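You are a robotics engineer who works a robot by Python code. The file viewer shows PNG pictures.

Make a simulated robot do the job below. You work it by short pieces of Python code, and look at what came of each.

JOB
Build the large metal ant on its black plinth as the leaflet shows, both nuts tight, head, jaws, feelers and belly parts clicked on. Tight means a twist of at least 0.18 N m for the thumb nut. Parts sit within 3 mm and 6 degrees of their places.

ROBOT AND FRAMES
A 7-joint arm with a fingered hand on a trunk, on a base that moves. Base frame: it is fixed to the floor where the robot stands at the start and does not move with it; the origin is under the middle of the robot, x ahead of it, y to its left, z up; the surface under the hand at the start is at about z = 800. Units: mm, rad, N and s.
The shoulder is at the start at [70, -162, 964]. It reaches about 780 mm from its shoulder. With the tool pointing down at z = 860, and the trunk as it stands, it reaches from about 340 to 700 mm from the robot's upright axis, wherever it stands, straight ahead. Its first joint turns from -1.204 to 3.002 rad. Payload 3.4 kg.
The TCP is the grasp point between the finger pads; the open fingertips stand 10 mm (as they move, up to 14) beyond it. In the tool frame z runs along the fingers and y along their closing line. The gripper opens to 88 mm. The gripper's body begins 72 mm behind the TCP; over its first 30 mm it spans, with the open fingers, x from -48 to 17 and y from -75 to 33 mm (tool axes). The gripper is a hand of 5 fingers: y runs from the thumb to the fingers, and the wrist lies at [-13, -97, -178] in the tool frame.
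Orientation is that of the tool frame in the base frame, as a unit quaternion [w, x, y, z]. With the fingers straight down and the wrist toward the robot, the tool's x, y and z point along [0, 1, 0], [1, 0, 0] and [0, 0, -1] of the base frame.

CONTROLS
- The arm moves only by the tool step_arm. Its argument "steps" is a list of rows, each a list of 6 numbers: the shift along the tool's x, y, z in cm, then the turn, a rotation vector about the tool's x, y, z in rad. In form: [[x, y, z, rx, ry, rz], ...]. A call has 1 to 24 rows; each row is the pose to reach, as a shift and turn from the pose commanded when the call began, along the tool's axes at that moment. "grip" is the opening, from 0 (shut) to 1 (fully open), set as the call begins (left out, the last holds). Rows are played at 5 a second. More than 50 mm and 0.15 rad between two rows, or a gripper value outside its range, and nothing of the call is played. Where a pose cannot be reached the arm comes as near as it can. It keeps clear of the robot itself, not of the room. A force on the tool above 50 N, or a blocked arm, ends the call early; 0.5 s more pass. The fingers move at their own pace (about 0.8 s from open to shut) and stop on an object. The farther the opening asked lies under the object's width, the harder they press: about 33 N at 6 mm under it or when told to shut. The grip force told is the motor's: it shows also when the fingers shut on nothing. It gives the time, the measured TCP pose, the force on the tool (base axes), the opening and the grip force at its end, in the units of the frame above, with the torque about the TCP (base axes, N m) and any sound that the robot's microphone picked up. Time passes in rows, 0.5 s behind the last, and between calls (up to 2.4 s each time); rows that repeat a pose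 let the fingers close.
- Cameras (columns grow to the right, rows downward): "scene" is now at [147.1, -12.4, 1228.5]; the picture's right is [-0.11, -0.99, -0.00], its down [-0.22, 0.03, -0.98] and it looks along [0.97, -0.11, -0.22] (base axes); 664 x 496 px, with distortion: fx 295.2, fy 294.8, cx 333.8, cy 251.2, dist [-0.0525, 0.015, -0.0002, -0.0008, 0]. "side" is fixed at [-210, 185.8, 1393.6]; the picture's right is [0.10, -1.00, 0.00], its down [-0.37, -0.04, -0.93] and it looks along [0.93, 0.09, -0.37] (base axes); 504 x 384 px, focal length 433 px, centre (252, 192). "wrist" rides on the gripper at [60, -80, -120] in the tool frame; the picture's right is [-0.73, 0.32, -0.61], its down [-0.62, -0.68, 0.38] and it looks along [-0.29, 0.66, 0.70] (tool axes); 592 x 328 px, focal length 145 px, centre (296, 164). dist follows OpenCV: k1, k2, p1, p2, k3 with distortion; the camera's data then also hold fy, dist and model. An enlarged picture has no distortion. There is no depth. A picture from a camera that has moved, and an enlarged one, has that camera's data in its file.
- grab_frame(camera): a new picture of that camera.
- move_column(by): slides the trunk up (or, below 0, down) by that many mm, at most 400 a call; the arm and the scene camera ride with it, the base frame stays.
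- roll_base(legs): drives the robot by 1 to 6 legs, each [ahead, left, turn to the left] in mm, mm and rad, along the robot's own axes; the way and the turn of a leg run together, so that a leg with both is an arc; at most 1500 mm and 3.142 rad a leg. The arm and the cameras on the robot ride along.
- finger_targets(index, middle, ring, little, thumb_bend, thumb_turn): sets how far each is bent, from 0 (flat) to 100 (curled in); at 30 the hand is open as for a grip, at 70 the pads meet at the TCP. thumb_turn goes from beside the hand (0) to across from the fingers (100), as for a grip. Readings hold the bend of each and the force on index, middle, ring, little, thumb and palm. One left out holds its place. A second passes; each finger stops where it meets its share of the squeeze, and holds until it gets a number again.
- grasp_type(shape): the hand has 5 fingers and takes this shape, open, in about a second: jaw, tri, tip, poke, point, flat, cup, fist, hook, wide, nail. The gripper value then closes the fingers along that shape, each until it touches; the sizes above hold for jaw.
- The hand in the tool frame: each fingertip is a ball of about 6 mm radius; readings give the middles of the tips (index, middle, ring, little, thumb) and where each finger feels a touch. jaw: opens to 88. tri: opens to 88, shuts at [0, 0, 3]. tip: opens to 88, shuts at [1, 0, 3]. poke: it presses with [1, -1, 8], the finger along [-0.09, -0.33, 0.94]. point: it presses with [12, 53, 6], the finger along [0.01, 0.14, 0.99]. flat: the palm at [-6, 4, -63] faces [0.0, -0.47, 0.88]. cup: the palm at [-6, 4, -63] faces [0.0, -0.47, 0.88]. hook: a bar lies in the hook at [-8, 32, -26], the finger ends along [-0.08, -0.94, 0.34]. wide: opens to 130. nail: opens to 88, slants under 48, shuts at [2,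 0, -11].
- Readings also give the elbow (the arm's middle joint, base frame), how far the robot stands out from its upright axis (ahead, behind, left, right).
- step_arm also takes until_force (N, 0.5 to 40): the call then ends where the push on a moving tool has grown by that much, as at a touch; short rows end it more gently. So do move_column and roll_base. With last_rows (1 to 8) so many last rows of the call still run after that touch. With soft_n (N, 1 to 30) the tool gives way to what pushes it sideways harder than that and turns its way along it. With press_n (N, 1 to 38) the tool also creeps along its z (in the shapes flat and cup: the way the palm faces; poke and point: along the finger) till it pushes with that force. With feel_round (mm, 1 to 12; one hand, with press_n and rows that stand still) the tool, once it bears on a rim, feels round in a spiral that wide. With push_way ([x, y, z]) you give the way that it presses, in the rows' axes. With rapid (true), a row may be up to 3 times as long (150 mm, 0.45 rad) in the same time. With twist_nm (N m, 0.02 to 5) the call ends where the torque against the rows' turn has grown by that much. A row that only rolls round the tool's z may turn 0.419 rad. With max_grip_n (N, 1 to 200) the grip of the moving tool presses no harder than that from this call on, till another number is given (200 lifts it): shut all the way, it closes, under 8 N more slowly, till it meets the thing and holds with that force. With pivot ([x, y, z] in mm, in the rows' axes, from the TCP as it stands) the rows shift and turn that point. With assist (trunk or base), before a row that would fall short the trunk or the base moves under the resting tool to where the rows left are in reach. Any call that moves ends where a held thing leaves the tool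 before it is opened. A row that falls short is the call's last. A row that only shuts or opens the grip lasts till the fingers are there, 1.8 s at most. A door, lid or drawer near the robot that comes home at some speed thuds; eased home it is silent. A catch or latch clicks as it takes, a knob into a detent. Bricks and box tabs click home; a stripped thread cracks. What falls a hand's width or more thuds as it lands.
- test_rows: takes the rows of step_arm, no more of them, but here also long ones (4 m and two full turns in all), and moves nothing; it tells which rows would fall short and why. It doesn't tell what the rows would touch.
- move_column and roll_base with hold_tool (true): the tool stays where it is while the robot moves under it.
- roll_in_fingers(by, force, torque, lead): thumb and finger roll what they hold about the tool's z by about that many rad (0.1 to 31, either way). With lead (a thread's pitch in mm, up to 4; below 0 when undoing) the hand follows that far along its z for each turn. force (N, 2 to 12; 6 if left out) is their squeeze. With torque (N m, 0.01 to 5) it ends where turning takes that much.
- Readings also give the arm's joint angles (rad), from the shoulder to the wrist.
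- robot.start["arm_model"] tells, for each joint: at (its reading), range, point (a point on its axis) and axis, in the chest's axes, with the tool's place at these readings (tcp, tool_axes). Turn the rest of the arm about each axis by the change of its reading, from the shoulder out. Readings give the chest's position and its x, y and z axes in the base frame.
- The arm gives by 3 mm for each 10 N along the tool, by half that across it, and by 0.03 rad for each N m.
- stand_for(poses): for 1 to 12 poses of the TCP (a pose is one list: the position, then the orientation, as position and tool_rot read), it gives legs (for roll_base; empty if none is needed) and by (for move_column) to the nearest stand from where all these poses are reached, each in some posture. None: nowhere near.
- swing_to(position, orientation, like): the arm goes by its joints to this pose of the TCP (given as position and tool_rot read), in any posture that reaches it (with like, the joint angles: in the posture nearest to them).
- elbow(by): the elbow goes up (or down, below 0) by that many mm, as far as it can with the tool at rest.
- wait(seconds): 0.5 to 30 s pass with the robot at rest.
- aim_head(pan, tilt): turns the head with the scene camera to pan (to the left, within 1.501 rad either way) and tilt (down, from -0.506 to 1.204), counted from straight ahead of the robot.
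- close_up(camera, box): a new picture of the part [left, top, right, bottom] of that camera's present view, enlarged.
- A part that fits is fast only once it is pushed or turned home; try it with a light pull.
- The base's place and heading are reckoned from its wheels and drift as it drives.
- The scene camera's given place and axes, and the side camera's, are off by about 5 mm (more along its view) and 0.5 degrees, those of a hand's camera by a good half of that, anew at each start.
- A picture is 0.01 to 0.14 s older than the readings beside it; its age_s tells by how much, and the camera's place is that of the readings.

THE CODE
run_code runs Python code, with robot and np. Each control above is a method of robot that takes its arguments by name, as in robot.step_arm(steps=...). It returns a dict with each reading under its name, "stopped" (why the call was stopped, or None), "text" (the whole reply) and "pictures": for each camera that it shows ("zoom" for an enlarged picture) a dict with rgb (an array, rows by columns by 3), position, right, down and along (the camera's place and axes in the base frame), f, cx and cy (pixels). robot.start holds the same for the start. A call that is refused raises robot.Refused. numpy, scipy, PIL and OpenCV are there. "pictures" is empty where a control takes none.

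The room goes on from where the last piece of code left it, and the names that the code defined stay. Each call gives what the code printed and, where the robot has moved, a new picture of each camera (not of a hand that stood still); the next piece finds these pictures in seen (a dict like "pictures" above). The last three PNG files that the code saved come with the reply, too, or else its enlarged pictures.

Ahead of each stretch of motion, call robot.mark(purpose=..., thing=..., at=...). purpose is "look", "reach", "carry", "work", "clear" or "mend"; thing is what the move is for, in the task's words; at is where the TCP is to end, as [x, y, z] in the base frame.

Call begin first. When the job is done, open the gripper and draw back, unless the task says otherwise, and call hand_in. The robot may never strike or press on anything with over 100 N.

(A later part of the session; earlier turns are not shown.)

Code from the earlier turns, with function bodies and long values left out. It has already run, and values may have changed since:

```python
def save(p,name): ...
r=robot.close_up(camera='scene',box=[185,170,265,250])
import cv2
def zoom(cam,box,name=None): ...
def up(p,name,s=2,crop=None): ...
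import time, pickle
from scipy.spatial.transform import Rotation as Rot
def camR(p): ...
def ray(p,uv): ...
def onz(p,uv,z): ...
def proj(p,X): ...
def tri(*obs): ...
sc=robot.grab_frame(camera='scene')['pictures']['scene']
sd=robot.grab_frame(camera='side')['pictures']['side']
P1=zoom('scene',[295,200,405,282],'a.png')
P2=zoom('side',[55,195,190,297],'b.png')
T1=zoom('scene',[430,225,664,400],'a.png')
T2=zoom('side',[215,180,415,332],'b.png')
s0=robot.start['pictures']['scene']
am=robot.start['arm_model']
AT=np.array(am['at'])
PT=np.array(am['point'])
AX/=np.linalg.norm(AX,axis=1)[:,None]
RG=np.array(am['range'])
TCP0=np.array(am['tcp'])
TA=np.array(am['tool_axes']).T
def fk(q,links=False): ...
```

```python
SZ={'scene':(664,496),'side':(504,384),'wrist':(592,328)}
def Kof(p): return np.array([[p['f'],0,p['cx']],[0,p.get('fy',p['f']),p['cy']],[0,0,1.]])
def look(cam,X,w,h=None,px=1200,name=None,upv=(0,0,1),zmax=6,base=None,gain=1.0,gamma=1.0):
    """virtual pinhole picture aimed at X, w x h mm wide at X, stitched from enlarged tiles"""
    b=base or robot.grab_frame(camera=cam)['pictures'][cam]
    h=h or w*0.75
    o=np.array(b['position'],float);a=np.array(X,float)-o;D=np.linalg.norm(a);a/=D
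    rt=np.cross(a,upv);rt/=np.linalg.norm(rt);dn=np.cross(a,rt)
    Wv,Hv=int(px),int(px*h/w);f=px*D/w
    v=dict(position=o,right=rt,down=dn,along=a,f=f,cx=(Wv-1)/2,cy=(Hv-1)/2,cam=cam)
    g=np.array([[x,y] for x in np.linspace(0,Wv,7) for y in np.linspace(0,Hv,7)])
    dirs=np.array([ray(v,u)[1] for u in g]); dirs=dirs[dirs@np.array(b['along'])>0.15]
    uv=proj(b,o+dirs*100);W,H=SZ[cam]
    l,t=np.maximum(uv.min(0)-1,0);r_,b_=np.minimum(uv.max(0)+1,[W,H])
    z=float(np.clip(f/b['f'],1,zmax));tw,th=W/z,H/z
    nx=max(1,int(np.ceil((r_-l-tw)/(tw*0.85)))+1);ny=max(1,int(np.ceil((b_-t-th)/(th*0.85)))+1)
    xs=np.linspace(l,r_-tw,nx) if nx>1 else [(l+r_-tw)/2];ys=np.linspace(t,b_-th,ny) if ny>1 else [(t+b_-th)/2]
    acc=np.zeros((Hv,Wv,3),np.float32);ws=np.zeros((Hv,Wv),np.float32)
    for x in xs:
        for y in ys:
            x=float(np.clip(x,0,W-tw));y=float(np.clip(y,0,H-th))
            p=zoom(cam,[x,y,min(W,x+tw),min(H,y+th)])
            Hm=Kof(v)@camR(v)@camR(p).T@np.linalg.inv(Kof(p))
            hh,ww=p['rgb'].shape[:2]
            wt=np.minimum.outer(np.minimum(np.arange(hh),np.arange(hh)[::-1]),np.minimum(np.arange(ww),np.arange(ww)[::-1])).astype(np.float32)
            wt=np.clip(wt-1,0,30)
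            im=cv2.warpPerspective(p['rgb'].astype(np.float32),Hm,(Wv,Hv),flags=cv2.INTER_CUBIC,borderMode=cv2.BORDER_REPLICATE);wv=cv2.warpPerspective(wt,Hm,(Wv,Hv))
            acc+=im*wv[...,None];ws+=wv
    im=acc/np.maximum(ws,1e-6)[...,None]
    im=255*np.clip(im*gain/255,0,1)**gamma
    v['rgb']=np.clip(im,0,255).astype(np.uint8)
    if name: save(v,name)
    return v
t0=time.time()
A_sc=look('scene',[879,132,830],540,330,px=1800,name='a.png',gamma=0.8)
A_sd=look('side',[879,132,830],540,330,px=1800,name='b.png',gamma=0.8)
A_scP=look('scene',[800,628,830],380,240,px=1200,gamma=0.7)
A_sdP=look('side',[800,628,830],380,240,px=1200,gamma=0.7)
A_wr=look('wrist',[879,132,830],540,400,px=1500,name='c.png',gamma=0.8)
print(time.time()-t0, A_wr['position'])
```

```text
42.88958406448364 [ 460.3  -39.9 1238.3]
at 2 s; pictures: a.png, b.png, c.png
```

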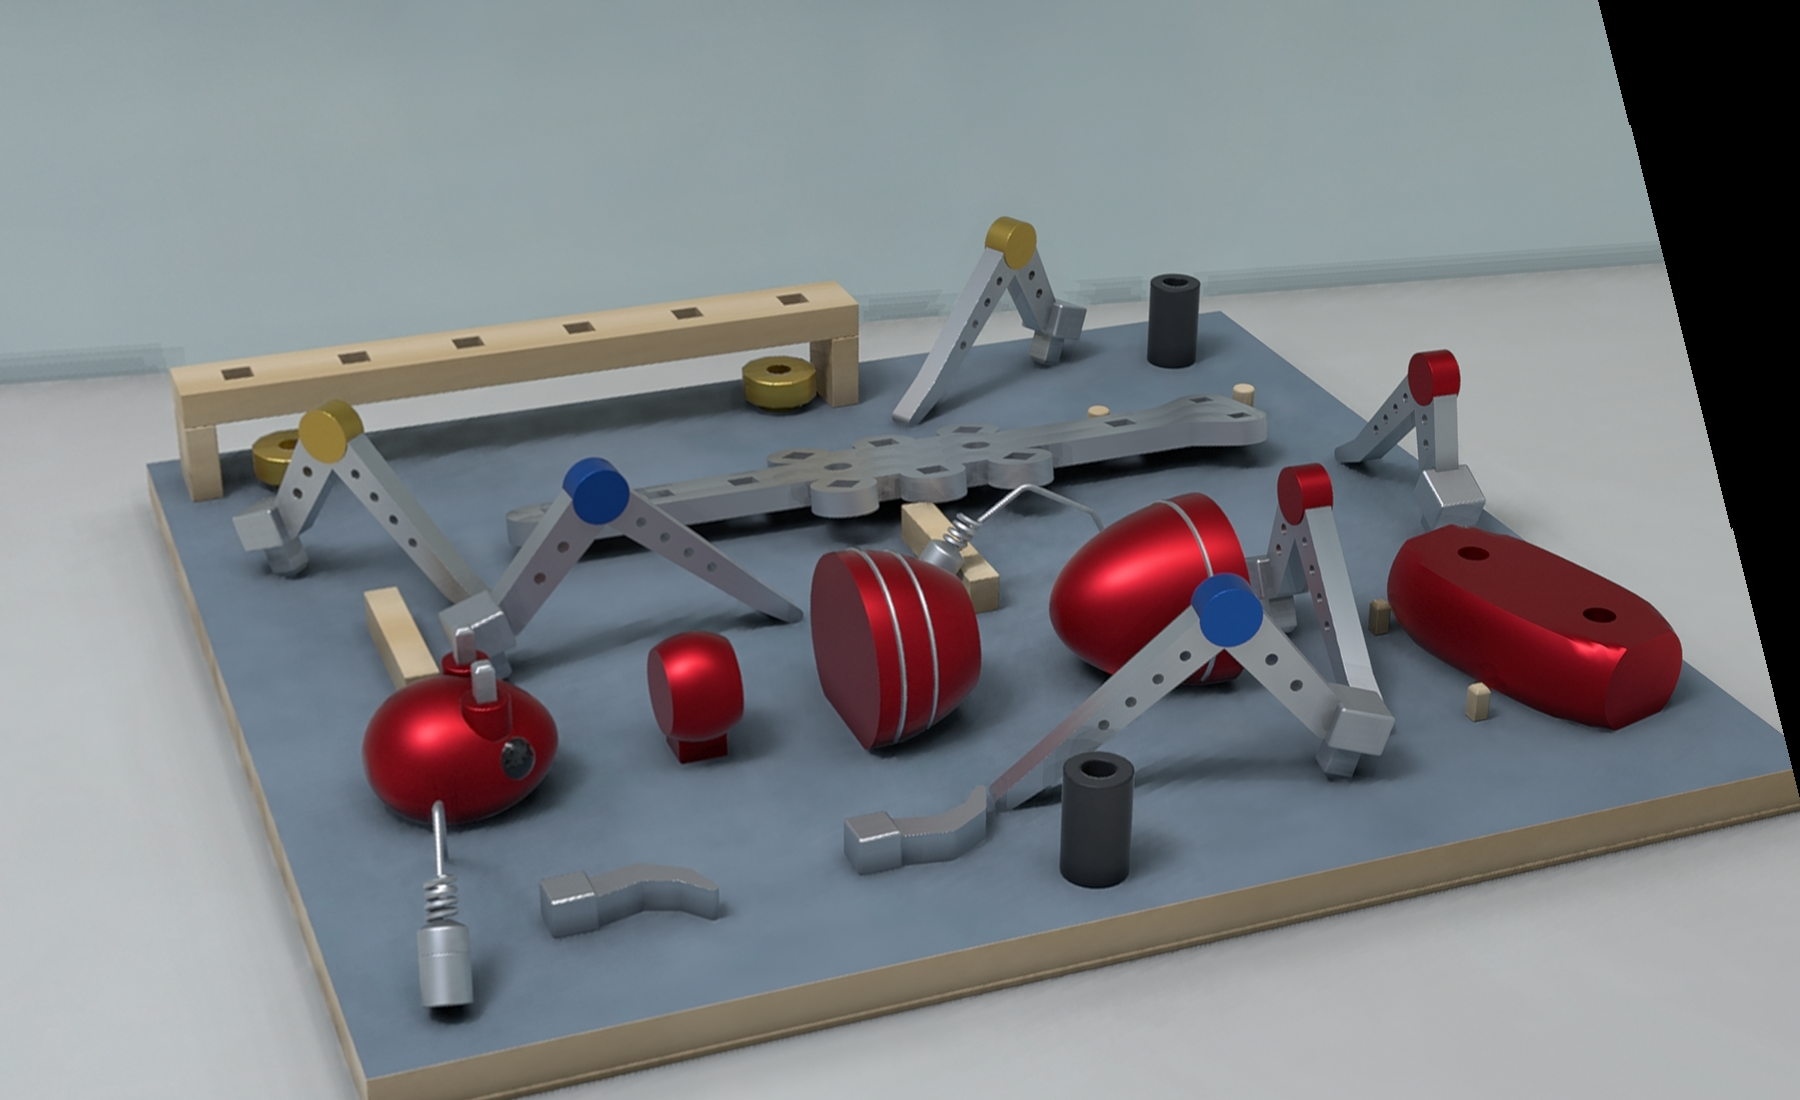

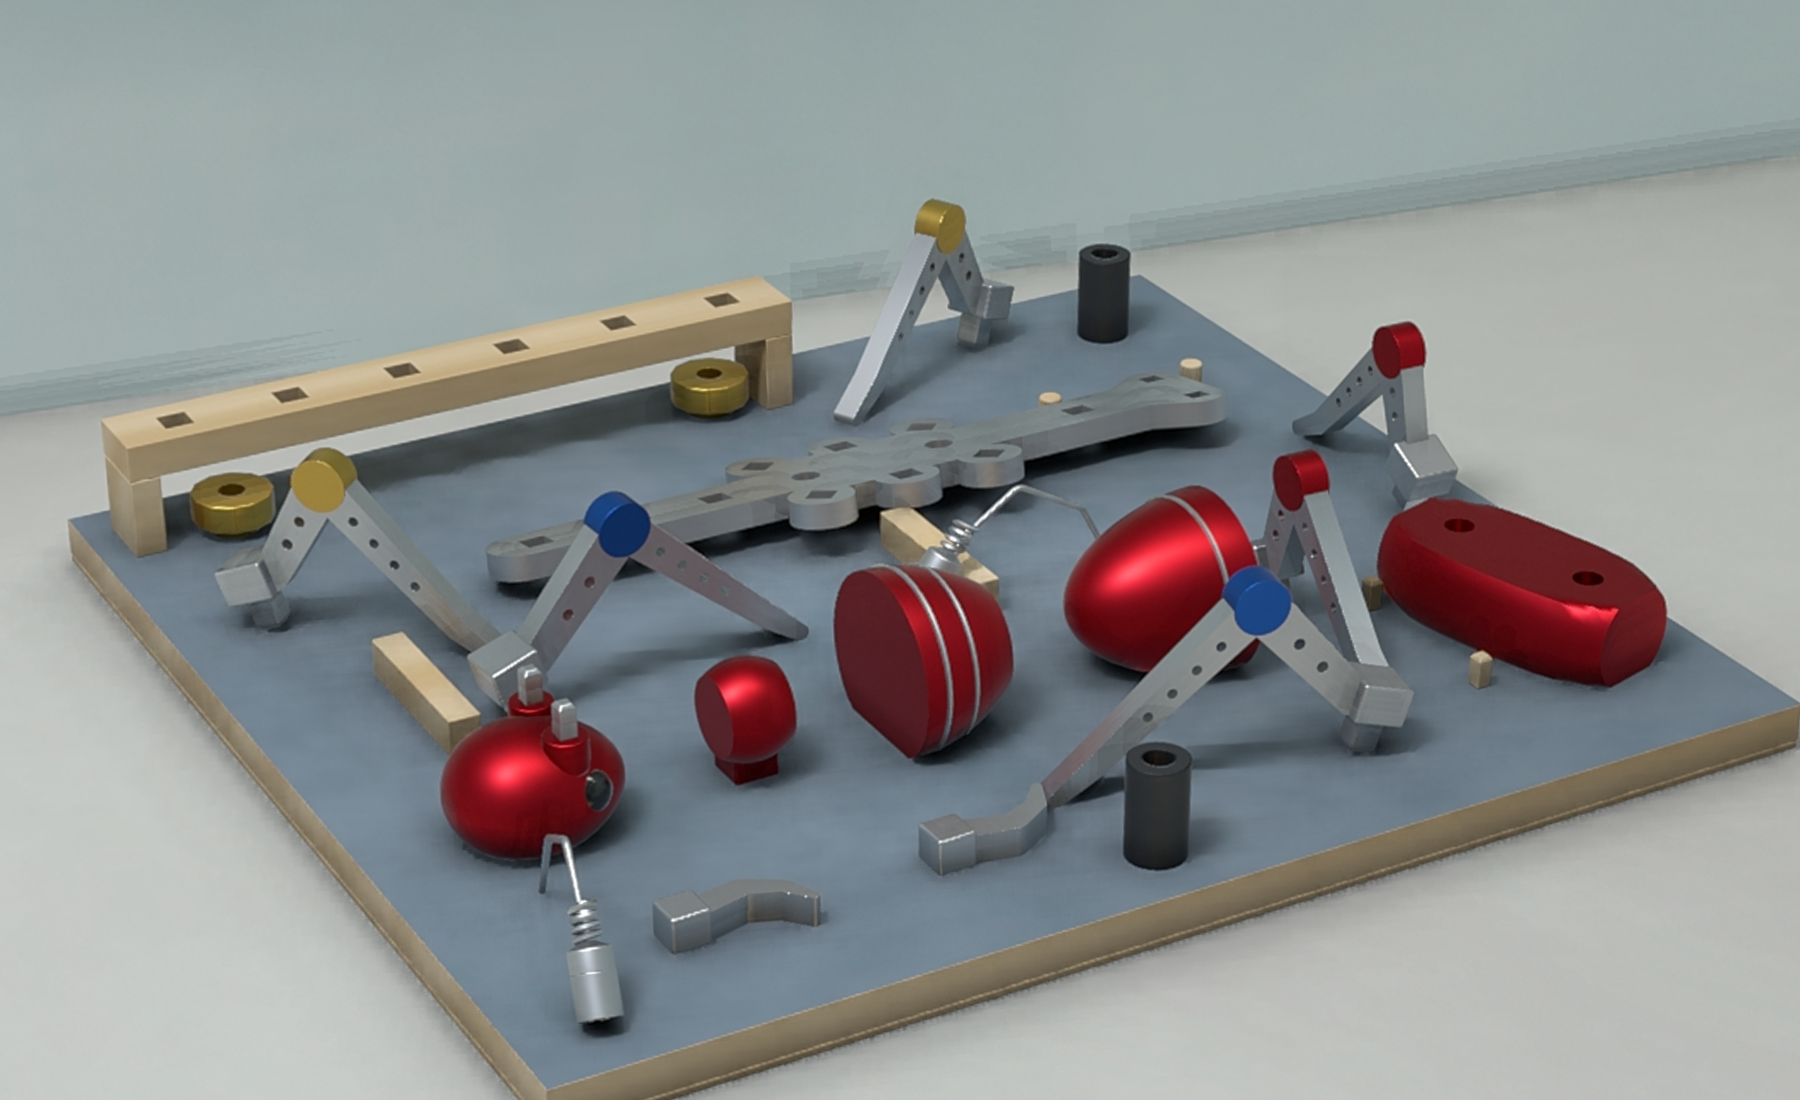

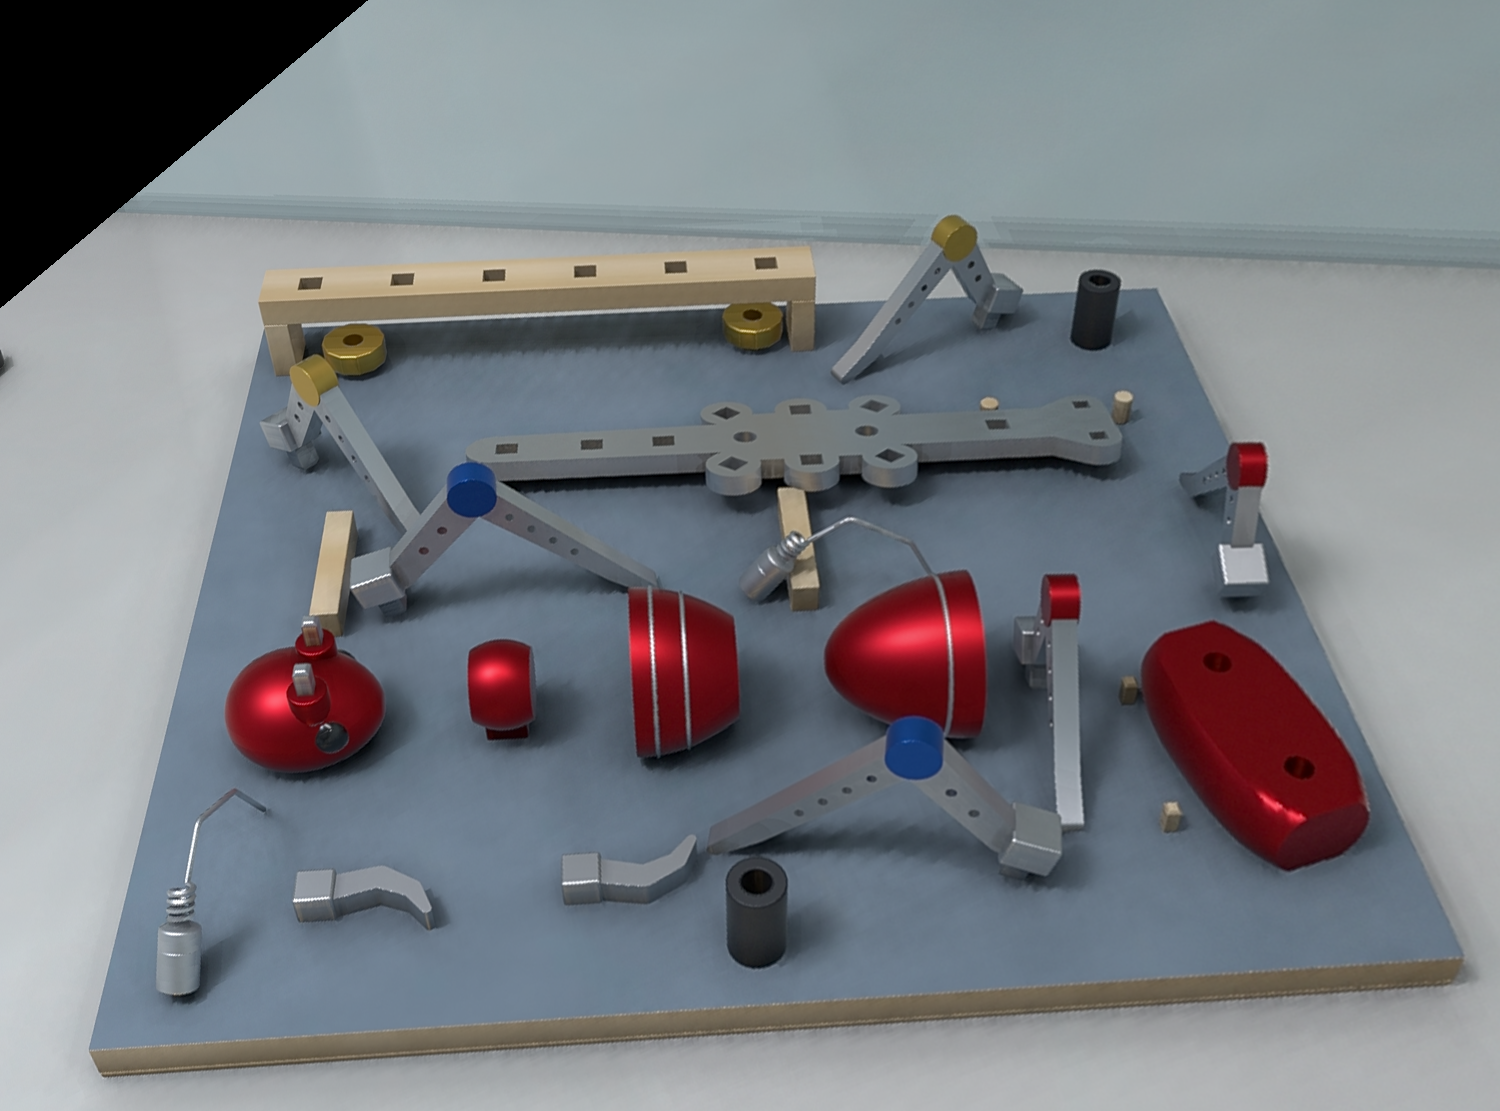

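```python
from scipy.optimize import least_squares
STAND=0
_look0=look
def look(cam,X,w,h=None,px=1200,name=None,upv=(0,0,1),zmax=6,base=None,gain=1.0,gamma=1.0):
    b=base or robot.grab_frame(camera=cam)['pictures'][cam]
    v=_look0(cam,X,w,h,px,name,upv,zmax,b,gain,gamma); v['Rb']=camR(b); v['stand']=STAND; return v
for cam,vs in [('scene',[A_sc,A_scP]),('side',[A_sd,A_sdP]),('wrist',[A_wr])]:
    b=robot.grab_frame(camera=cam)['pictures'][cam]
    for v in vs: v['Rb']=camR(b); v['stand']=0
CE={c:np.zeros(6) for c in ('scene','side','wrist')}   # mount errors (cam axes): rot, shift
SE={0:np.zeros(3)}                                   # stand errors x,y,theta (about REFP)
REFP=np.array([850.,350.,0])
def Rz(a): c,s=np.cos(a),np.sin(a); return np.array([[c,-s,0],[s,c,0],[0,0,1.]])
def toW(X,k,se=None):
    e=(se or SE)[k]; return (np.array(X,float)-REFP)@Rz(e[2]).T+REFP+[e[0],e[1],0]
def toB(X,k,se=None):
    e=(se or SE)[k]; return (np.array(X,float)-REFP-[e[0],e[1],0])@Rz(e[2])+REFP
def cor(v,ce=None,se=None):
    e=(ce or CE)[v['cam']];Rb=v['Rb']
    dR=Rb.T@Rot.from_rotvec(e[:3]).as_matrix()@Rb
    pos=v['position']+Rb.T@e[3:]
    if v['cam']!='side':
        dR=Rz((se or SE)[v['stand']][2])@dR;pos=toW(pos,v['stand'],se)
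    w=dict(v);w.update(position=pos,right=dR@v['right'],down=dR@v['down'],along=dR@v['along']);return w
def T3(*obs): return tri(*[(cor(v),uv) for v,uv in obs])
def Z(v,uv,z): return onz(cor(v),uv,z)
def PJ(v,X): return proj(cor(v),X)
OBS=[] # (view, name, uv)
def add(v,d):
    for k,uv in d.items(): OBS.append((v,k,np.array(uv,float)))
add(A_sc,dict(r1=(237,373),r2=(354,358),r3=(467,342),r4=(579,327),r5=(687,313),r6=(792,299),nut2=(779,369),spN=(1098,768),spF=(1175,282),th1=(1473,553),th2=(1599,615),sp1=(839,466),sp2=(975,445),tFL=(367,1080),tBL=(147,465),tBR=(1220,312),pin1=(1098,410),pin2=(1243,388),sq2=(1477,687)))
add(A_sd,dict(r1=(174,420),r2=(290,395),r3=(402,370),r4=(511,346),r5=(617,323),r6=(721,300),nut1=(232,490),nut2=(709,373),spN=(1158,757),spF=(1104,254),th1=(1459,525),th2=(1587,578),sp1=(805,475),sp2=(938,443),tFL=(546,1089),tBL=(69,521),tBR=(1139,275),pin1=(1050,398),pin2=(1191,363),sq2=(1480,654)))
add(A_wr,dict(r1=(310,283),r2=(402,279),r3=(494,275),r4=(585,271),r5=(675,267),r6=(765,263),nut1=(353,340),nut2=(752,315),spN=(756,881),spF=(1099,280),th1=(1217,661),th2=(1299,767),sp1=(745,437),sp2=(867,430),tFL=(90,1049),tBR=(1158,289),pin1=(989,403),pin2=(1123,396),sq2=(1172,808)))
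LM={}
def BA(verbose=True,extra=None):
    names=sorted({k for v,k,uv in OBS if sum(1 for o in OBS if o[1]==k)>=2})
    obs=[o for o in OBS if o[1] in names]
    stands=sorted({v['stand'] for v,k,uv in obs if v['cam']!='side'}-{0})
    X0=np.array([LM[k] if k in LM else T3(*[(v,uv) for v,kk,uv in obs if kk==k])[0] for k in names])
    cams=list(CE)
    views={}
    for v,k,uv in obs: views.setdefault(id(v),(v,[],[])); views[id(v)][1].append(names.index(k)); views[id(v)][2].append(uv)
    def unpack(x):
        ce={c:x[6*i:6*i+6] for i,c in enumerate(cams)};se=dict(SE)
        for i,s in enumerate(stands): se[s]=x[18+3*i:21+3*i]
        return ce,se,x[18+3*len(stands):].reshape(-1,3)
    def res(x,detail=False):
        ce,se,X=unpack(x);out=[]
        for v,idx,uv in views.values():
            w=cor(v,ce,se);D=np.linalg.norm(X[idx]-w['position'],axis=1)
            e=(proj(w,X[idx])-np.array(uv))*(D/v['f'])[:,None]
            if detail: print(v['cam'],v['stand'],'rms %.2f'%np.sqrt((e**2).mean()),[(names[i],np.round(ee,1).tolist()) for i,ee in zip(idx,e) if np.linalg.norm(ee)>0.7])
            out.append(e.ravel()/0.3)
        for c in cams:
            s=0.55 if c=='wrist' else 1
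            out.append(ce[c]/(s*np.array([.006,.006,.006,3.5,3.5,6])))
        if extra: out.append(extra(ce,se,dict(zip(names,X))))
        return np.concatenate(out)
    x0=np.concatenate([CE[c] for c in cams]+[SE[s] for s in stands]+[X0.ravel()])
    r=least_squares(res,x0,loss='soft_l1',f_scale=2,x_scale='jac')
    ce,se,X=unpack(r.x);CE.update(ce);SE.update(se);LM.update(dict(zip(names,X)))
    if verbose:
        res(r.x,True)
        for c in cams: print(c,np.degrees(CE[c][:3]),CE[c][3:])
        for s in stands: print('stand',s,SE[s][:2],np.degrees(SE[s][2]))
BA()
for k in LM: print(k,LM[k])
for nm,a,b,c in [('rackFLtop',(181,395),(129,447),(261,301)),('rackFRtop',(857,305),(791,302),(815,277)),('rackFLbot',(191,503),(137,556),(275,374)),('rackFRbot',(858,402),(792,404),(813,349)),('rackBLtop',(171,369),(102,420),(266,271)),('beamunderL',(183,426),(131,479),(264,324))]:
    print(nm,T3((A_sc,a),(A_sd,b),(A_wr,c)))
```

```text
scene 0 rms 0.11 []
side 0 rms 0.11 []
wrist 0 rms 0.11 []
scene [-0.27 -0.02 -0.39] [-0.66 -2.03  2.61]
side [ 0.15 -0.12 -0.19] [ 0.6  -0.58 -0.77]
wrist [-0.02 -0.06  0.16] [-0.23  0.59  1.07]
nut1 [945.3  339.64 826.2 ]
nut2 [1025.11  190.03  826.82]
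pin1 [1004.41   78.42  825.43]
pin2 [1028.84   29.31  825.74]
r1 [944.97 355.66 850.9 ]
r2 [961.46 321.43 851.09]
r3 [978.56 287.53 851.21]
r4 [995.38 253.45 851.36]
r5 [1012.17  219.61  851.39]
r6 [1029.01  185.68  851.51]
sp1 [944.11 160.03 828.11]
sp2 [966.47 117.38 827.72]
spF [1080.85   54.09  843.75]
spN [735.83  70.95 844.36]
sq2 [824.78 -32.82 824.57]
tBL [952.67 392.44 812.82]
tBR [1134.4    35.62  812.03]
tFL [632.6  232.52 813.06]
th1 [877.6  -34.43 840.21]
th2 [841.45 -66.2  840.32]
rackFLtop (array([926.59, 367.63, 850.49]), [0.55, 0.33, 0.33])
rackFRtop (array([1027.72,  162.78,  850.87]), [0.19, 0.16, 0.07])
rackFLbot (array([925.84, 368.3 , 813.39]), [0.63, 0.43, 0.37])
rackFRbot (array([1027.93,  162.71,  814.15]), [0.26, 0.44, 0.25])
rackBLtop (array([945.89, 377.9 , 850.89]), [0.07, 0.07, 0.06])
beamunderL (array([925.18, 367.63, 840.25]), [0.55, 0.3, 0.45])
at 2 s; pictures: none, as the robot has not moved
```

```python
v=look('wrist',[300,150,300],1300,1000,px=1100,name='a.png',upv=(1,0,0),gamma=0.7)
B0=v
v2=look('scene',[520,300,450],1300,1000,px=1100,name='b.png',gamma=0.7)
v3=look('scene',[539,-100,1150],300,300,px=900,name='c.png',gamma=0.7) if False else None
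p=zoom('side',[410,90,504,215],'c.png')
```

```text
at 2 s; pictures: a.png, b.png, c.png
```

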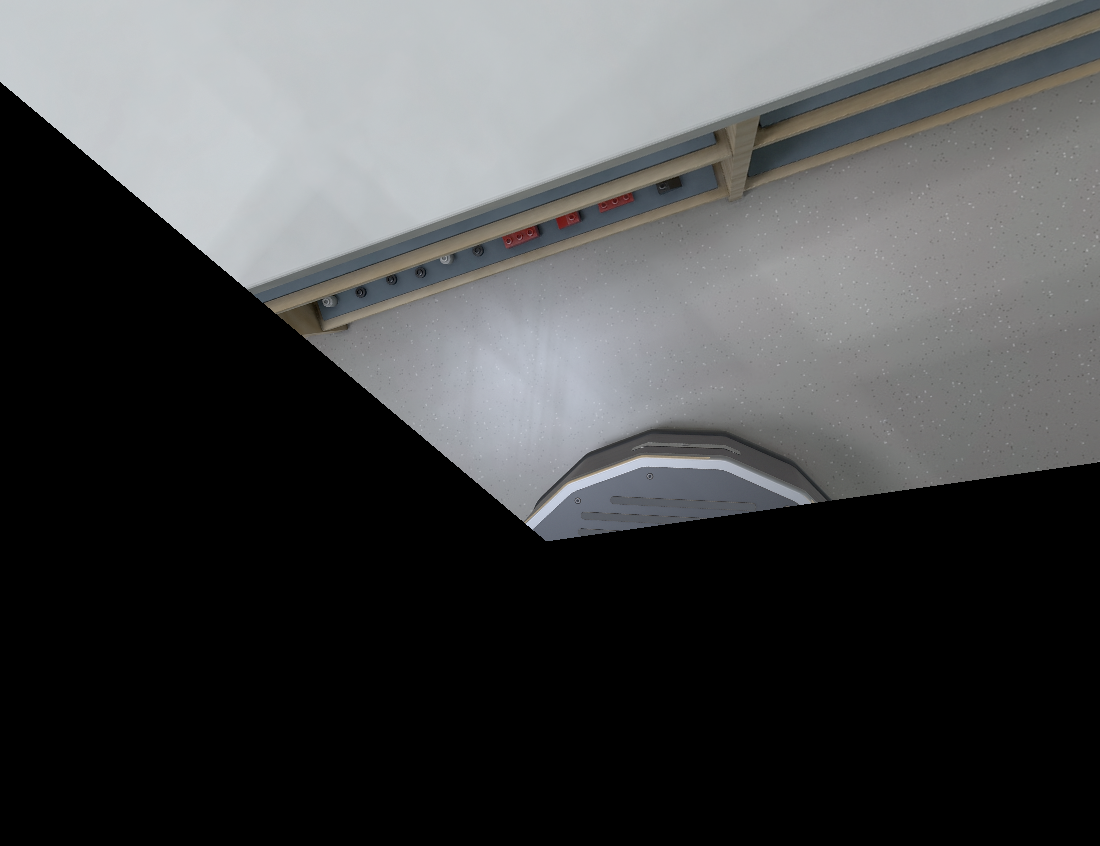

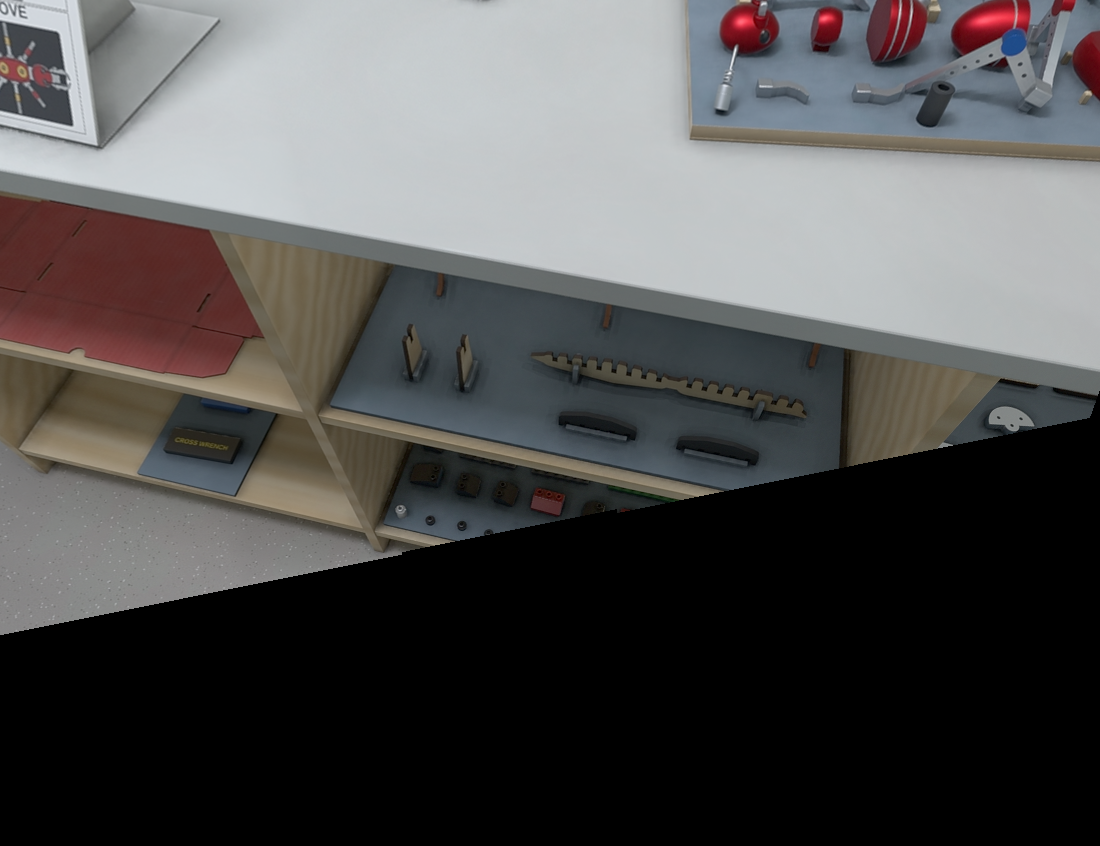

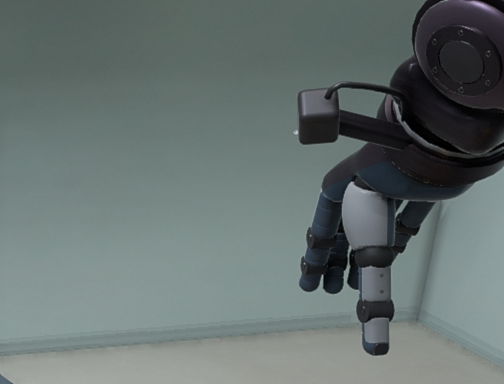

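```python
TH=0.294
NV=np.array([np.cos(TH),np.sin(TH),0]);LV=np.array([-np.sin(TH),np.cos(TH),0])
def nl(X): X=np.array(X,float); return np.array([X@NV,X@LV,X[2]])
for uv in [(727,200),(743,198)]: print('upright',nl(Z(B0,uv,0)))
for uv in [(376,549),(42,472)]: print('upright',nl(Z(v2,uv,0)))
for uv in [(250,289),(700,127),(1060,2)]: print('edge',nl(Z(B0,uv,801)))
for uv in [(0,166),(600,278),(1099,367)]: print('edge',nl(Z(v2,uv,801)))
print('leaflet',nl(Z(v2,(101,148),801)),nl(Z(v2,(220,18),801)))
for uv in [(650,430),(728,432),(793,459),(586,453)]: print('base',np.linalg.norm(Z(B0,uv,60)[:2]-[0,-5]))
pts=dict(
 kneeB1=[(A_sc,(597,491)),(A_sd,(617,523)),(A_wr,(471,490))],
 kneeB2=[(A_sc,(1227,609)),(A_sd,(1257,599)),(A_wr,(914,747))],
 kneeY1=[(A_sc,(331,432)),(A_sd,(324,480)),(A_wr,(313,380))],
 kneeY2=[(A_sc,(1011,243)),(A_sd,(940,225)),(A_wr,(954,237))],
 kneeR1=[(A_sc,(1305,493)),(A_sd,(1301,478)),(A_wr,(1061,597))],
 kneeR2=[(A_sc,(1434,377)),(A_sd,(1399,348)),(A_wr,(1247,464))],
 footB1=[(A_sc,(799,616)),(A_sd,(804,633)),(A_wr,(660,586))],
 footB2=[(A_sc,(991,800)),(A_sd,(1046,797)),(A_wr,(709,843))],
 footY2=[(A_sc,(901,419)),(A_sd,(844,418)),(A_wr,(837,377))],
 footR2=[(A_sc,(1340,458)),(A_sd,(1298,429)),(A_wr,(1183,486))],
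 hipB1=[(A_sc,(477,622)),(A_sd,(506,665)),(A_wr,(379,577))],
 hipB2=[(A_sc,(1358,720)),(A_sd,(1379,696)),(A_wr,(1032,838))],
 hipY1=[(A_sc,(258,528)),(A_sd,(246,580)),(A_wr,(281,430))],
 hipY2=[(A_sc,(1065,320)),(A_sd,(993,299)),(A_wr,(1003,293))],
 hipR2=[(A_sc,(1451,490)),(A_sd,(1423,463)),(A_wr,(1242,568))],
 hipR1=[(A_sc,(1275,578)),(A_wr,(1033,640))],
 head=[(A_sc,(460,750)),(A_sd,(533,787)),(A_wr,(305,708))],
 waist=[(A_sc,(696,686)),(A_sd,(746,709)),(A_wr,(502,684))],
 bel1=[(A_sc,(895,645)),(A_sd,(924,657)),(A_wr,(684,672))],
 bel2=[(A_sc,(1155,590)),(A_sd,(1165,583)),(A_wr,(915,655))],
 jaw1=[(A_sc,(566,887)),(A_sd,(680,905)),(A_wr,(315,884))],
 jaw2=[(A_sc,(871,826)),(A_sd,(946,828)),(A_wr,(580,867))],
 fe1=[(A_sc,(445,965)),(A_sd,(595,983)),(A_wr,(179,957))],
)
R0={}
for k,o in pts.items():
    X,e=T3(*o);R0[k]=X;print(k,X,e,nl(X))
```

```text
upright [ 541.91 -212.41    0.  ]
upright [ 537.66 -234.33    0.  ]
upright [534.37 423.14   0.  ]
upright [ 526.21 1057.92    0.  ]
edge [504.33  82.98 801.  ]
edge [ 507.23 -182.91  801.  ]
edge [ 507.13 -348.97  801.  ]
edge [501.31 565.4  801.  ]
edge [503.91  79.07 801.  ]
edge [ 509.33 -260.11  801.  ]
leaflet [540.46 499.86 801.  ] [732.2  491.75 801.  ]
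base 259.7507615844718
base 259.61767964918073
base 261.60364617803526
base 263.26979804264204
kneeB1 [835.64 216.36 867.11] [0.25, 0.25, 0.08] [862.48 -35.08 867.11]
kneeB2 [780.76  39.76 867.81] [0.07, 0.13, 0.2] [ 758.78 -188.2   867.81]
kneeY1 [870.85 302.8  865.55] [0.15, 0.09, 0.23] [921.23  37.45 865.55]
kneeY2 [1055.74  112.04  865.62] [0.36, 0.17, 0.29] [1042.91 -198.71  865.62]
kneeR1 [861.75  16.64 864.63] [0.21, 0.2, 0.31] [ 829.6  -233.8   864.63]
kneeR2 [952.14 -26.46 864.7 ] [0.24, 0.18, 0.23] [ 903.62 -301.24  864.7 ]
footB1 [868.28 162.9  812.9 ] [0.41, 0.19, 0.23] [878.23 -95.7  812.9 ]
footB2 [763.87  98.49 816.02] [0.5, 0.19, 0.31] [ 759.64 -127.09  816.02]
footY2 [1010.67  145.77  816.16] [0.15, 0.17, 0.32] [1009.55 -153.36  816.16]
footR2 [993.54  -3.06 816.78] [0.19, 0.83, 0.93] [ 950.02 -290.84  816.78]
hipB1 [817.93 248.53 831.67] [0.84, 0.44, 0.89] [854.85   0.85 831.67]
hipB2 [790.85   2.78 831.09] [0.22, 0.67, 0.85] [ 757.72 -226.51  831.09]
hipY1 [877.16 329.29 829.73] [0.93, 0.74, 0.41] [934.94  60.97 829.73]
hipY2 [1075.98   92.89  829.86] [0.55, 0.57, 1.04] [1056.73 -222.9   829.86]
hipR2 [934.2  -33.37 833.63] [0.49, 0.36, 0.38] [ 884.45 -302.65  833.63]
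hipR1 [871.18  23.95 832.84] [1.37, 1.37] [ 840.74 -229.53  832.84]
head [756.89 239.52 826.96] [0.15, 0.15, 0.3] [793.83   9.91 826.96]
waist [785.4  180.87 833.93] [0.15, 0.13, 0.22] [804.11 -54.48 833.93]
bel1 [814.41 129.17 833.26] [0.67, 0.46, 0.94] [ 816.89 -112.37  833.26]
bel2 [842.48  57.88 840.88] [0.03, 0.08, 0.09] [ 823.1  -188.74  840.88]
jaw1 [699.48 199.36 823.8 ] [0.21, 0.07, 0.22] [727.24 -11.89 823.8 ]
jaw2 [734.54 127.85 824.43] [0.01, 0.1, 0.1] [740.08 -90.5  824.43]
fe1 [662.01 220.67 824.84] [0.18, 0.07, 0.16] [697.55  19.36 824.84]
at 2 s; pictures: none, as the robot has not moved
```

```python
p0,Rt0,pts0,axs0=fk(np.zeros(7),True)
SH=np.array([69.3,-160.4,0.3]);Wt=Rt0.T@(pts0[5]-p0);print('wrist in tool',Wt)
E0=np.array([28.7,0,-308.9]);F0=np.array([-28.5,0,-261.1])
def Ry_(a): c,s=np.cos(a),np.sin(a); return np.array([[c,0,s],[0,1,0],[-s,0,c]])
def Rx_(a): c,s=np.cos(a),np.sin(a); return np.array([[1,0,0],[0,c,-s],[0,s,c]])
_q4=np.linspace(0.0,2.6,521);_d=np.array([np.linalg.norm(E0+Ry_(-a)@F0) for a in _q4]);_im=_d.argmax()
def ik_all(p,R,n=72):
    """p,R in chest frame -> list of (margin,q,elbow,dist)"""
    W=p+R@Wt-SH;D=np.linalg.norm(W)
    if D>_d.max() or D<_d[-1]: return []
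    q4=np.interp(-D,-_d[_im:],_q4[_im:]);w0=E0+Ry_(-q4)@F0
    a=W/D;Ra=Rot.align_vectors([a],[w0/np.linalg.norm(w0)])[0].as_matrix()
    Rs=Rot.from_rotvec(np.outer(np.linspace(-np.pi,np.pi,n,endpoint=False),a)).as_matrix()@Ra
    e=Rot.from_matrix(Rs).as_euler('YXZ');Rw=np.transpose(Rs@Ry_(-q4),(0,2,1))@R@Rt0.T
    w=Rot.from_matrix(Rw).as_euler('ZYZ');wrap=lambda x:(x+np.pi)%(2*np.pi)-np.pi
    out=[]
    for s in (0,1):
        e_=e if s==0 else np.stack([wrap(e[:,0]+np.pi),wrap(np.pi-e[:,1]),wrap(e[:,2]+np.pi)],1)
        for t in (0,1):
            w_=w if t==0 else np.stack([wrap(w[:,0]+np.pi),-w[:,1],wrap(w[:,2]+np.pi)],1)
            Q=np.column_stack([-e_,np.full(n,q4),-w_])
            m=np.minimum(Q-RG[:,0],RG[:,1]-Q).min(1)
            for i in np.nonzero(m>0)[0]: out.append((m[i],Q[i],SH+Rs[i]@E0,D))
    return out
def TR(psi,tilt=0,roll=0):
    """tool pointing down, its y at heading psi; tilt about tool y, then roll about tool x"""
    y=np.array([np.cos(psi),np.sin(psi),0]);z=np.array([0,0,-1.]);x=np.cross(y,z)
    return np.column_stack([x,y,z])@Ry_(tilt)@Rx_(roll)
def feas(p,R,st):
    n,l,hd,zc=st;c=NV*n+LV*l+[0,0,zc];Rb=Rz(hd)
    s=ik_all(Rb.T@(np.array(p)-c),Rb.T@R)
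    s=[x for x in s if x[2][2]+zc>900]
    if not s: return None
    return max(s,key=lambda x:x[0])
q=np.array(robot.start['joint angles']);p,R=fk(q)
s=min(ik_all(p,R,720),key=lambda x:np.abs(x[1]-q).sum());print(s[1],q)
print(TR(0))
import warnings;warnings.simplefilter('ignore')
def row(p,st,tilt=0):
    o=''
    for psi in np.arange(-2.4,3.01,0.3):
        f=feas(p,TR(psi,tilt),st);o+=' -- ' if f is None else '%3d '%(f[0]*100)
    return o
print(' '*24,''.join('%4.1f'%a for a in np.arange(-2.4,3.01,0.3)))
for hd in (0.9,1.3):
  for zc in (1050,1150,1250):
    st=(245,150,hd,zc)
    for nm,p in [('plinth',[800,628,860]),('spine',[955,139,822]),('spN',[736,71,835]),('R1',[871,24,835])]:
        print('%4.1f %d %-12s  '%(hd,zc,nm),row(p,st))
```

```text
wrist in tool [ -12.57  -96.93 -177.88]
[ 2.51  0.41 -1.97  1.22  1.92 -1.41  0.72] [ 2.51  0.41 -1.97  1.22  1.92 -1.41  0.72]
[[ 0.  1.  0.]
 [ 1.  0.  0.]
 [ 0.  0. -1.]]
                         -2.4-2.1-1.8-1.5-1.2-0.9-0.6-0.3-0.0 0.3 0.6 0.9 1.2 1.5 1.8 2.1 2.4 2.7 3.0
 0.9 1050 plinth          --  --  --  --  --  --  --  --  26  40  51  59  61  --  --  --  --  --  -- 
 0.9 1050 spine           --  --  --  --  43  64  70  68  60  64  61  46  --  --  --  --  --  --  -- 
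 0.9 1050 spN             35  51  56  51  39  30  24  23  27  35  43  36  38  46  36  19   6  --  -- 
 0.9 1050 R1              --   4  37  61  71  75  70  67  61  60  63  62  29  --  --  --  --  --  -- 
 0.9 1150 plinth          --  --  --  --  --  --  --  --  --  50  63  70  50  --  --  --  --  --  -- 
 0.9 1150 spine           --  --  --  --  31  65  71  70  84  92  71  --  --  --  --  --  --  --  -- 
 0.9 1150 spN             36  48  54  50  49  41  36  35  38  46  54  56  60  66  48  31  19  12  12 
 0.9 1150 R1              --   2  38  57  66  70  72  78  75  75  80  69  31  --  --  --  --  --  -- 
 0.9 1250 plinth          --  --  --  --  --  --  --  --  --  --  --  --  --  --  --  --  --  --  -- 
 0.9 1250 spine           --  --  --  --  --  --  46  61  60  39  --  --  --  --  --  --  --  --  -- 
 0.9 1250 spN             30  42  52  48  45  43  45  53  57  49  80  86  85  69  44  32  18  10   6 
 0.9 1250 R1              --  --  --  53  67  70  71  91 102 103  83  46  --  --  --  --  --  --  -- 
 1.3 1050 plinth          --  --  --  --  --  --  26  44  41  41  45  53  59  55  36  --  --  --  -- 
 1.3 1050 spine           --  --  --  --  56  71  75  75  74  61  69  --  --  --  --  --  --  --  -- 
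 1.3 1050 spN             41  64  65  52  41  34  31  32  35  35  33  33  33  29  19   4  --  --  -- 
 1.3 1050 R1              --   5  42  72  79  87  77  65  55  48  40  39  --  --  --  --  --  --  -- 
 1.3 1150 plinth          --  --  --  --  --  --  28  47  42  43  58  71  77  70  43  --  --  --  -- 
 1.3 1150 spine           --  --  --  --  45  63  86  82  82  82  52  --  --  --  --  --  --  --  -- 
 1.3 1150 spN             53  58  57  57  53  45  42  44  49  50  40  32  25  27  28  15   5   2   7 
 1.3 1150 R1              --  --  40  69  70  67  72  72  75  52  33  35  --  --  --  --  --  --  -- 
 1.3 1250 plinth          --  --  --  --  --  --  --  35  51  61  76  89  74  35  --  --  --  --  -- 
 1.3 1250 spine           --  --  --  --  --  --  49  58  49  --  --  --  --  --  --  --  --  --  -- 
 1.3 1250 spN             44  56  70  75  66  40  40  40  40  43  35  28  23  17  15   8   2  --   5 
 1.3 1250 R1              --  --  --  64  88  50  46  51  54  62  42  --  --  --  --  --  --  --  --
at 2 s; pictures: none, as the robot has not moved
```

```python
ST=robot.start
def upd(r):
    global ST
    ST=r; return r
def brief(r):
    ks=['time_s','position','force','ft_torque','gripper_width','finger_force','finger forces','joint angles','elbow']
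    print('stopped:',r['stopped'],'|',' '.join('%s=%s'%(k,np.round(r[k],3).tolist()) for k in ks if k in r))
    known=('time_s','position','tool_rot','force','ft_torque','gripper_width','finger_force','shape','bend','finger forces','fingertips','joint angles','elbow','trunk travel','robot x','stands out','chest','head pan')
    for ln in r['text'].split('\n'):
        if not ln.startswith(known): print('   >',ln)
def q2R(q): return Rot.from_quat([q[1],q[2],q[3],q[0]]).as_matrix()
def R2q(R): x,y,z,w=Rot.from_matrix(R).as_quat(); return [w,x,y,z]
def poseW(r=None):
    r=r or ST; return toW(r['position'],STAND),Rz(SE[STAND][2])@q2R(r['tool_rot'])
def baseW(r=None):
    r=r or ST; x,y,h=r['robot x, y, heading']; p=toW([x,y,0],STAND); return p,h+SE[STAND][2]
def leg_to(n,l,hd):
    p,h=baseW();d=Rz(-h)@(NV*n+LV*l-p);th=hd-h
    if abs(th)<1e-4: return [d[0],d[1],0.]
    M=np.array([[np.sin(th),-(1-np.cos(th))],[1-np.cos(th),np.sin(th)]])/th
    a=np.linalg.solve(M,d[:2]);return [float(a[0]),float(a[1]),float(th)]
def roll(legs,**kw):
    global STAND
    r=upd(robot.roll_base(legs=legs,**kw));SE[STAND+1]=SE[STAND].copy();STAND+=1;brief(r)
    p,h=baseW();print('stand',STAND,nl(p),h);return r
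def aim(X):
    p,h=baseW();d=np.array(X)-p;zc=ST['chest position'][2]
    pan=np.arctan2(d[1],d[0])-h;tilt=np.arctan2(zc+230-X[2],np.hypot(d[0],d[1])-130)
    return upd(robot.aim_head(pan=float(np.clip(pan,-1.5,1.5)),tilt=float(np.clip(tilt,-.5,1.2))))
upd(r if 'robot x, y, heading' in r else robot.start)
robot.mark(purpose='reach',thing='far black spacer',at=[1081,54,836])
lg=leg_to(245,-130,1.15);print(lg)
roll([lg])
r=upd(robot.move_column(by=120,hold_tool=True));brief(r)
r=aim([900,200,820]);print(r['text'])
```

```text
[214.17223441960363, -198.63885295322845, 1.154]
stopped: None | time_s=4.9 position=[592.4, 395.2, 1117.3] force=[-0.1, 0.2, 0.3] ft_torque=[0.02, 0.0, -0.01] gripper_width=87.3 finger_force=0.0 finger forces=[0.1, 0.1, 0.0, 0.1, 0.0, 0.0] joint angles=[2.508, 0.414, -1.969, 1.22, 1.92, -1.41, 0.724] elbow=[620.6, 66.3, 1195.3]
stand 1 [ 251.78 -133.28    0.  ] 1.148
stopped: None | time_s=7.5 position=[593.9, 395.8, 1116.6] force=[0.2, 1.3, -0.2] ft_torque=[-0.02, 0.03, 0.0] gripper_width=87.3 finger_force=0.1 finger forces=[0.1, 0.0, 0.0, 0.0, 0.1, 0.1] joint angles=[2.426, 0.55, -2.079, 1.649, 1.733, -1.168, 1.021] elbow=[662.6, 59.8, 1284.4]
time_s: 9.5
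position: [593.9, 395.8, 1116.8]
tool_rot: [-0.001, 0.212, 0.977, 0.0]
force: [-0.5, 0.2, 0.0]
ft_torque: [-0.01, -0.06, 0.01]
gripper_width: 87.3
finger_force: 0.0
shape: jaw
bend: [30.0, 30.0, 30.0, 30.0, 30.0, 97.0]
finger forces: [0.1, 0.1, 0.0, 0.0, 0.0, 0.1]
fingertips: [[5.4, 49.0, 1.7], [-8.6, 50.8, 4.0], [-23.3, 50.2, -0.3], [-35.8, 48.1, -16.3], [0.1, -50.0, 1.1]]
joint angles: [2.426, 0.55, -2.077, 1.648, 1.733, -1.168, 1.019]
elbow: [662.6, 59.8, 1284.4]
trunk travel left (down, up): [-570.0, 370.0]
robot x, y, heading: [279.5, -54.7, 1.148]
stands out: [603.0, 261.0, 261.0, 378.0]
chest position: [280.9, -53.1, 1083.5]
chest axes: [[0.4146, 0.91, -0.0007], [-0.91, 0.4146, 0.0015], [0.0016, 0.0001, 1.0]]
head pan, tilt: [-0.759, 0.742]
at 9 s; pictures: scene, wrist, side
```

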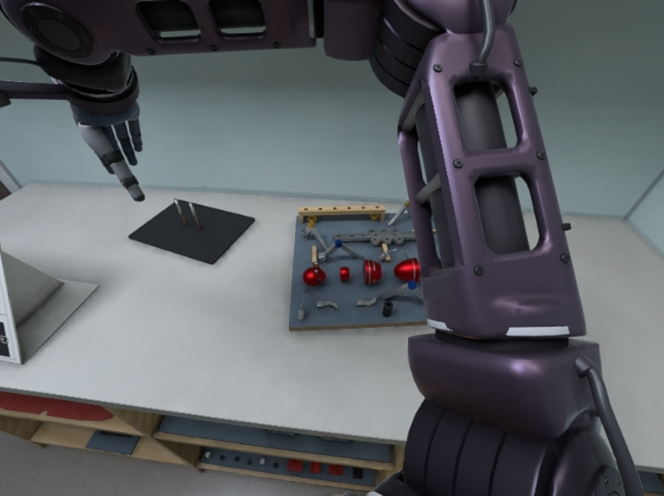

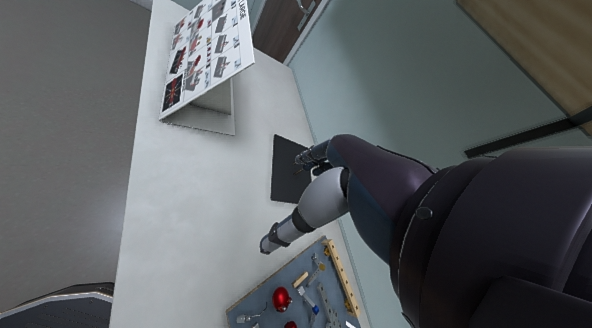

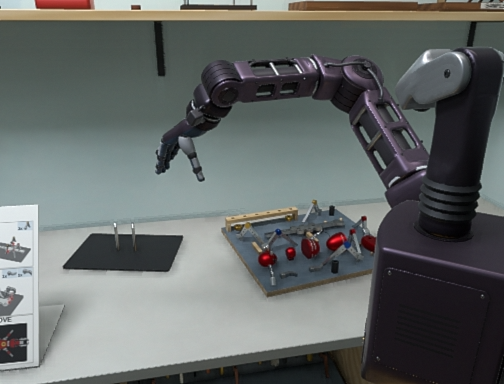

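```python
B_sc=look('scene',[860,190,825],420,420,px=1500,name='a.png',gamma=0.8)
B_scP=look('scene',[800,628,830],380,280,px=1300,name='b.png',gamma=0.6)
B_wr=look('wrist',[860,260,825],330,400,px=1100,name='c.png',gamma=0.8)
```

```text
at 9 s; pictures: a.png, b.png, c.png
```

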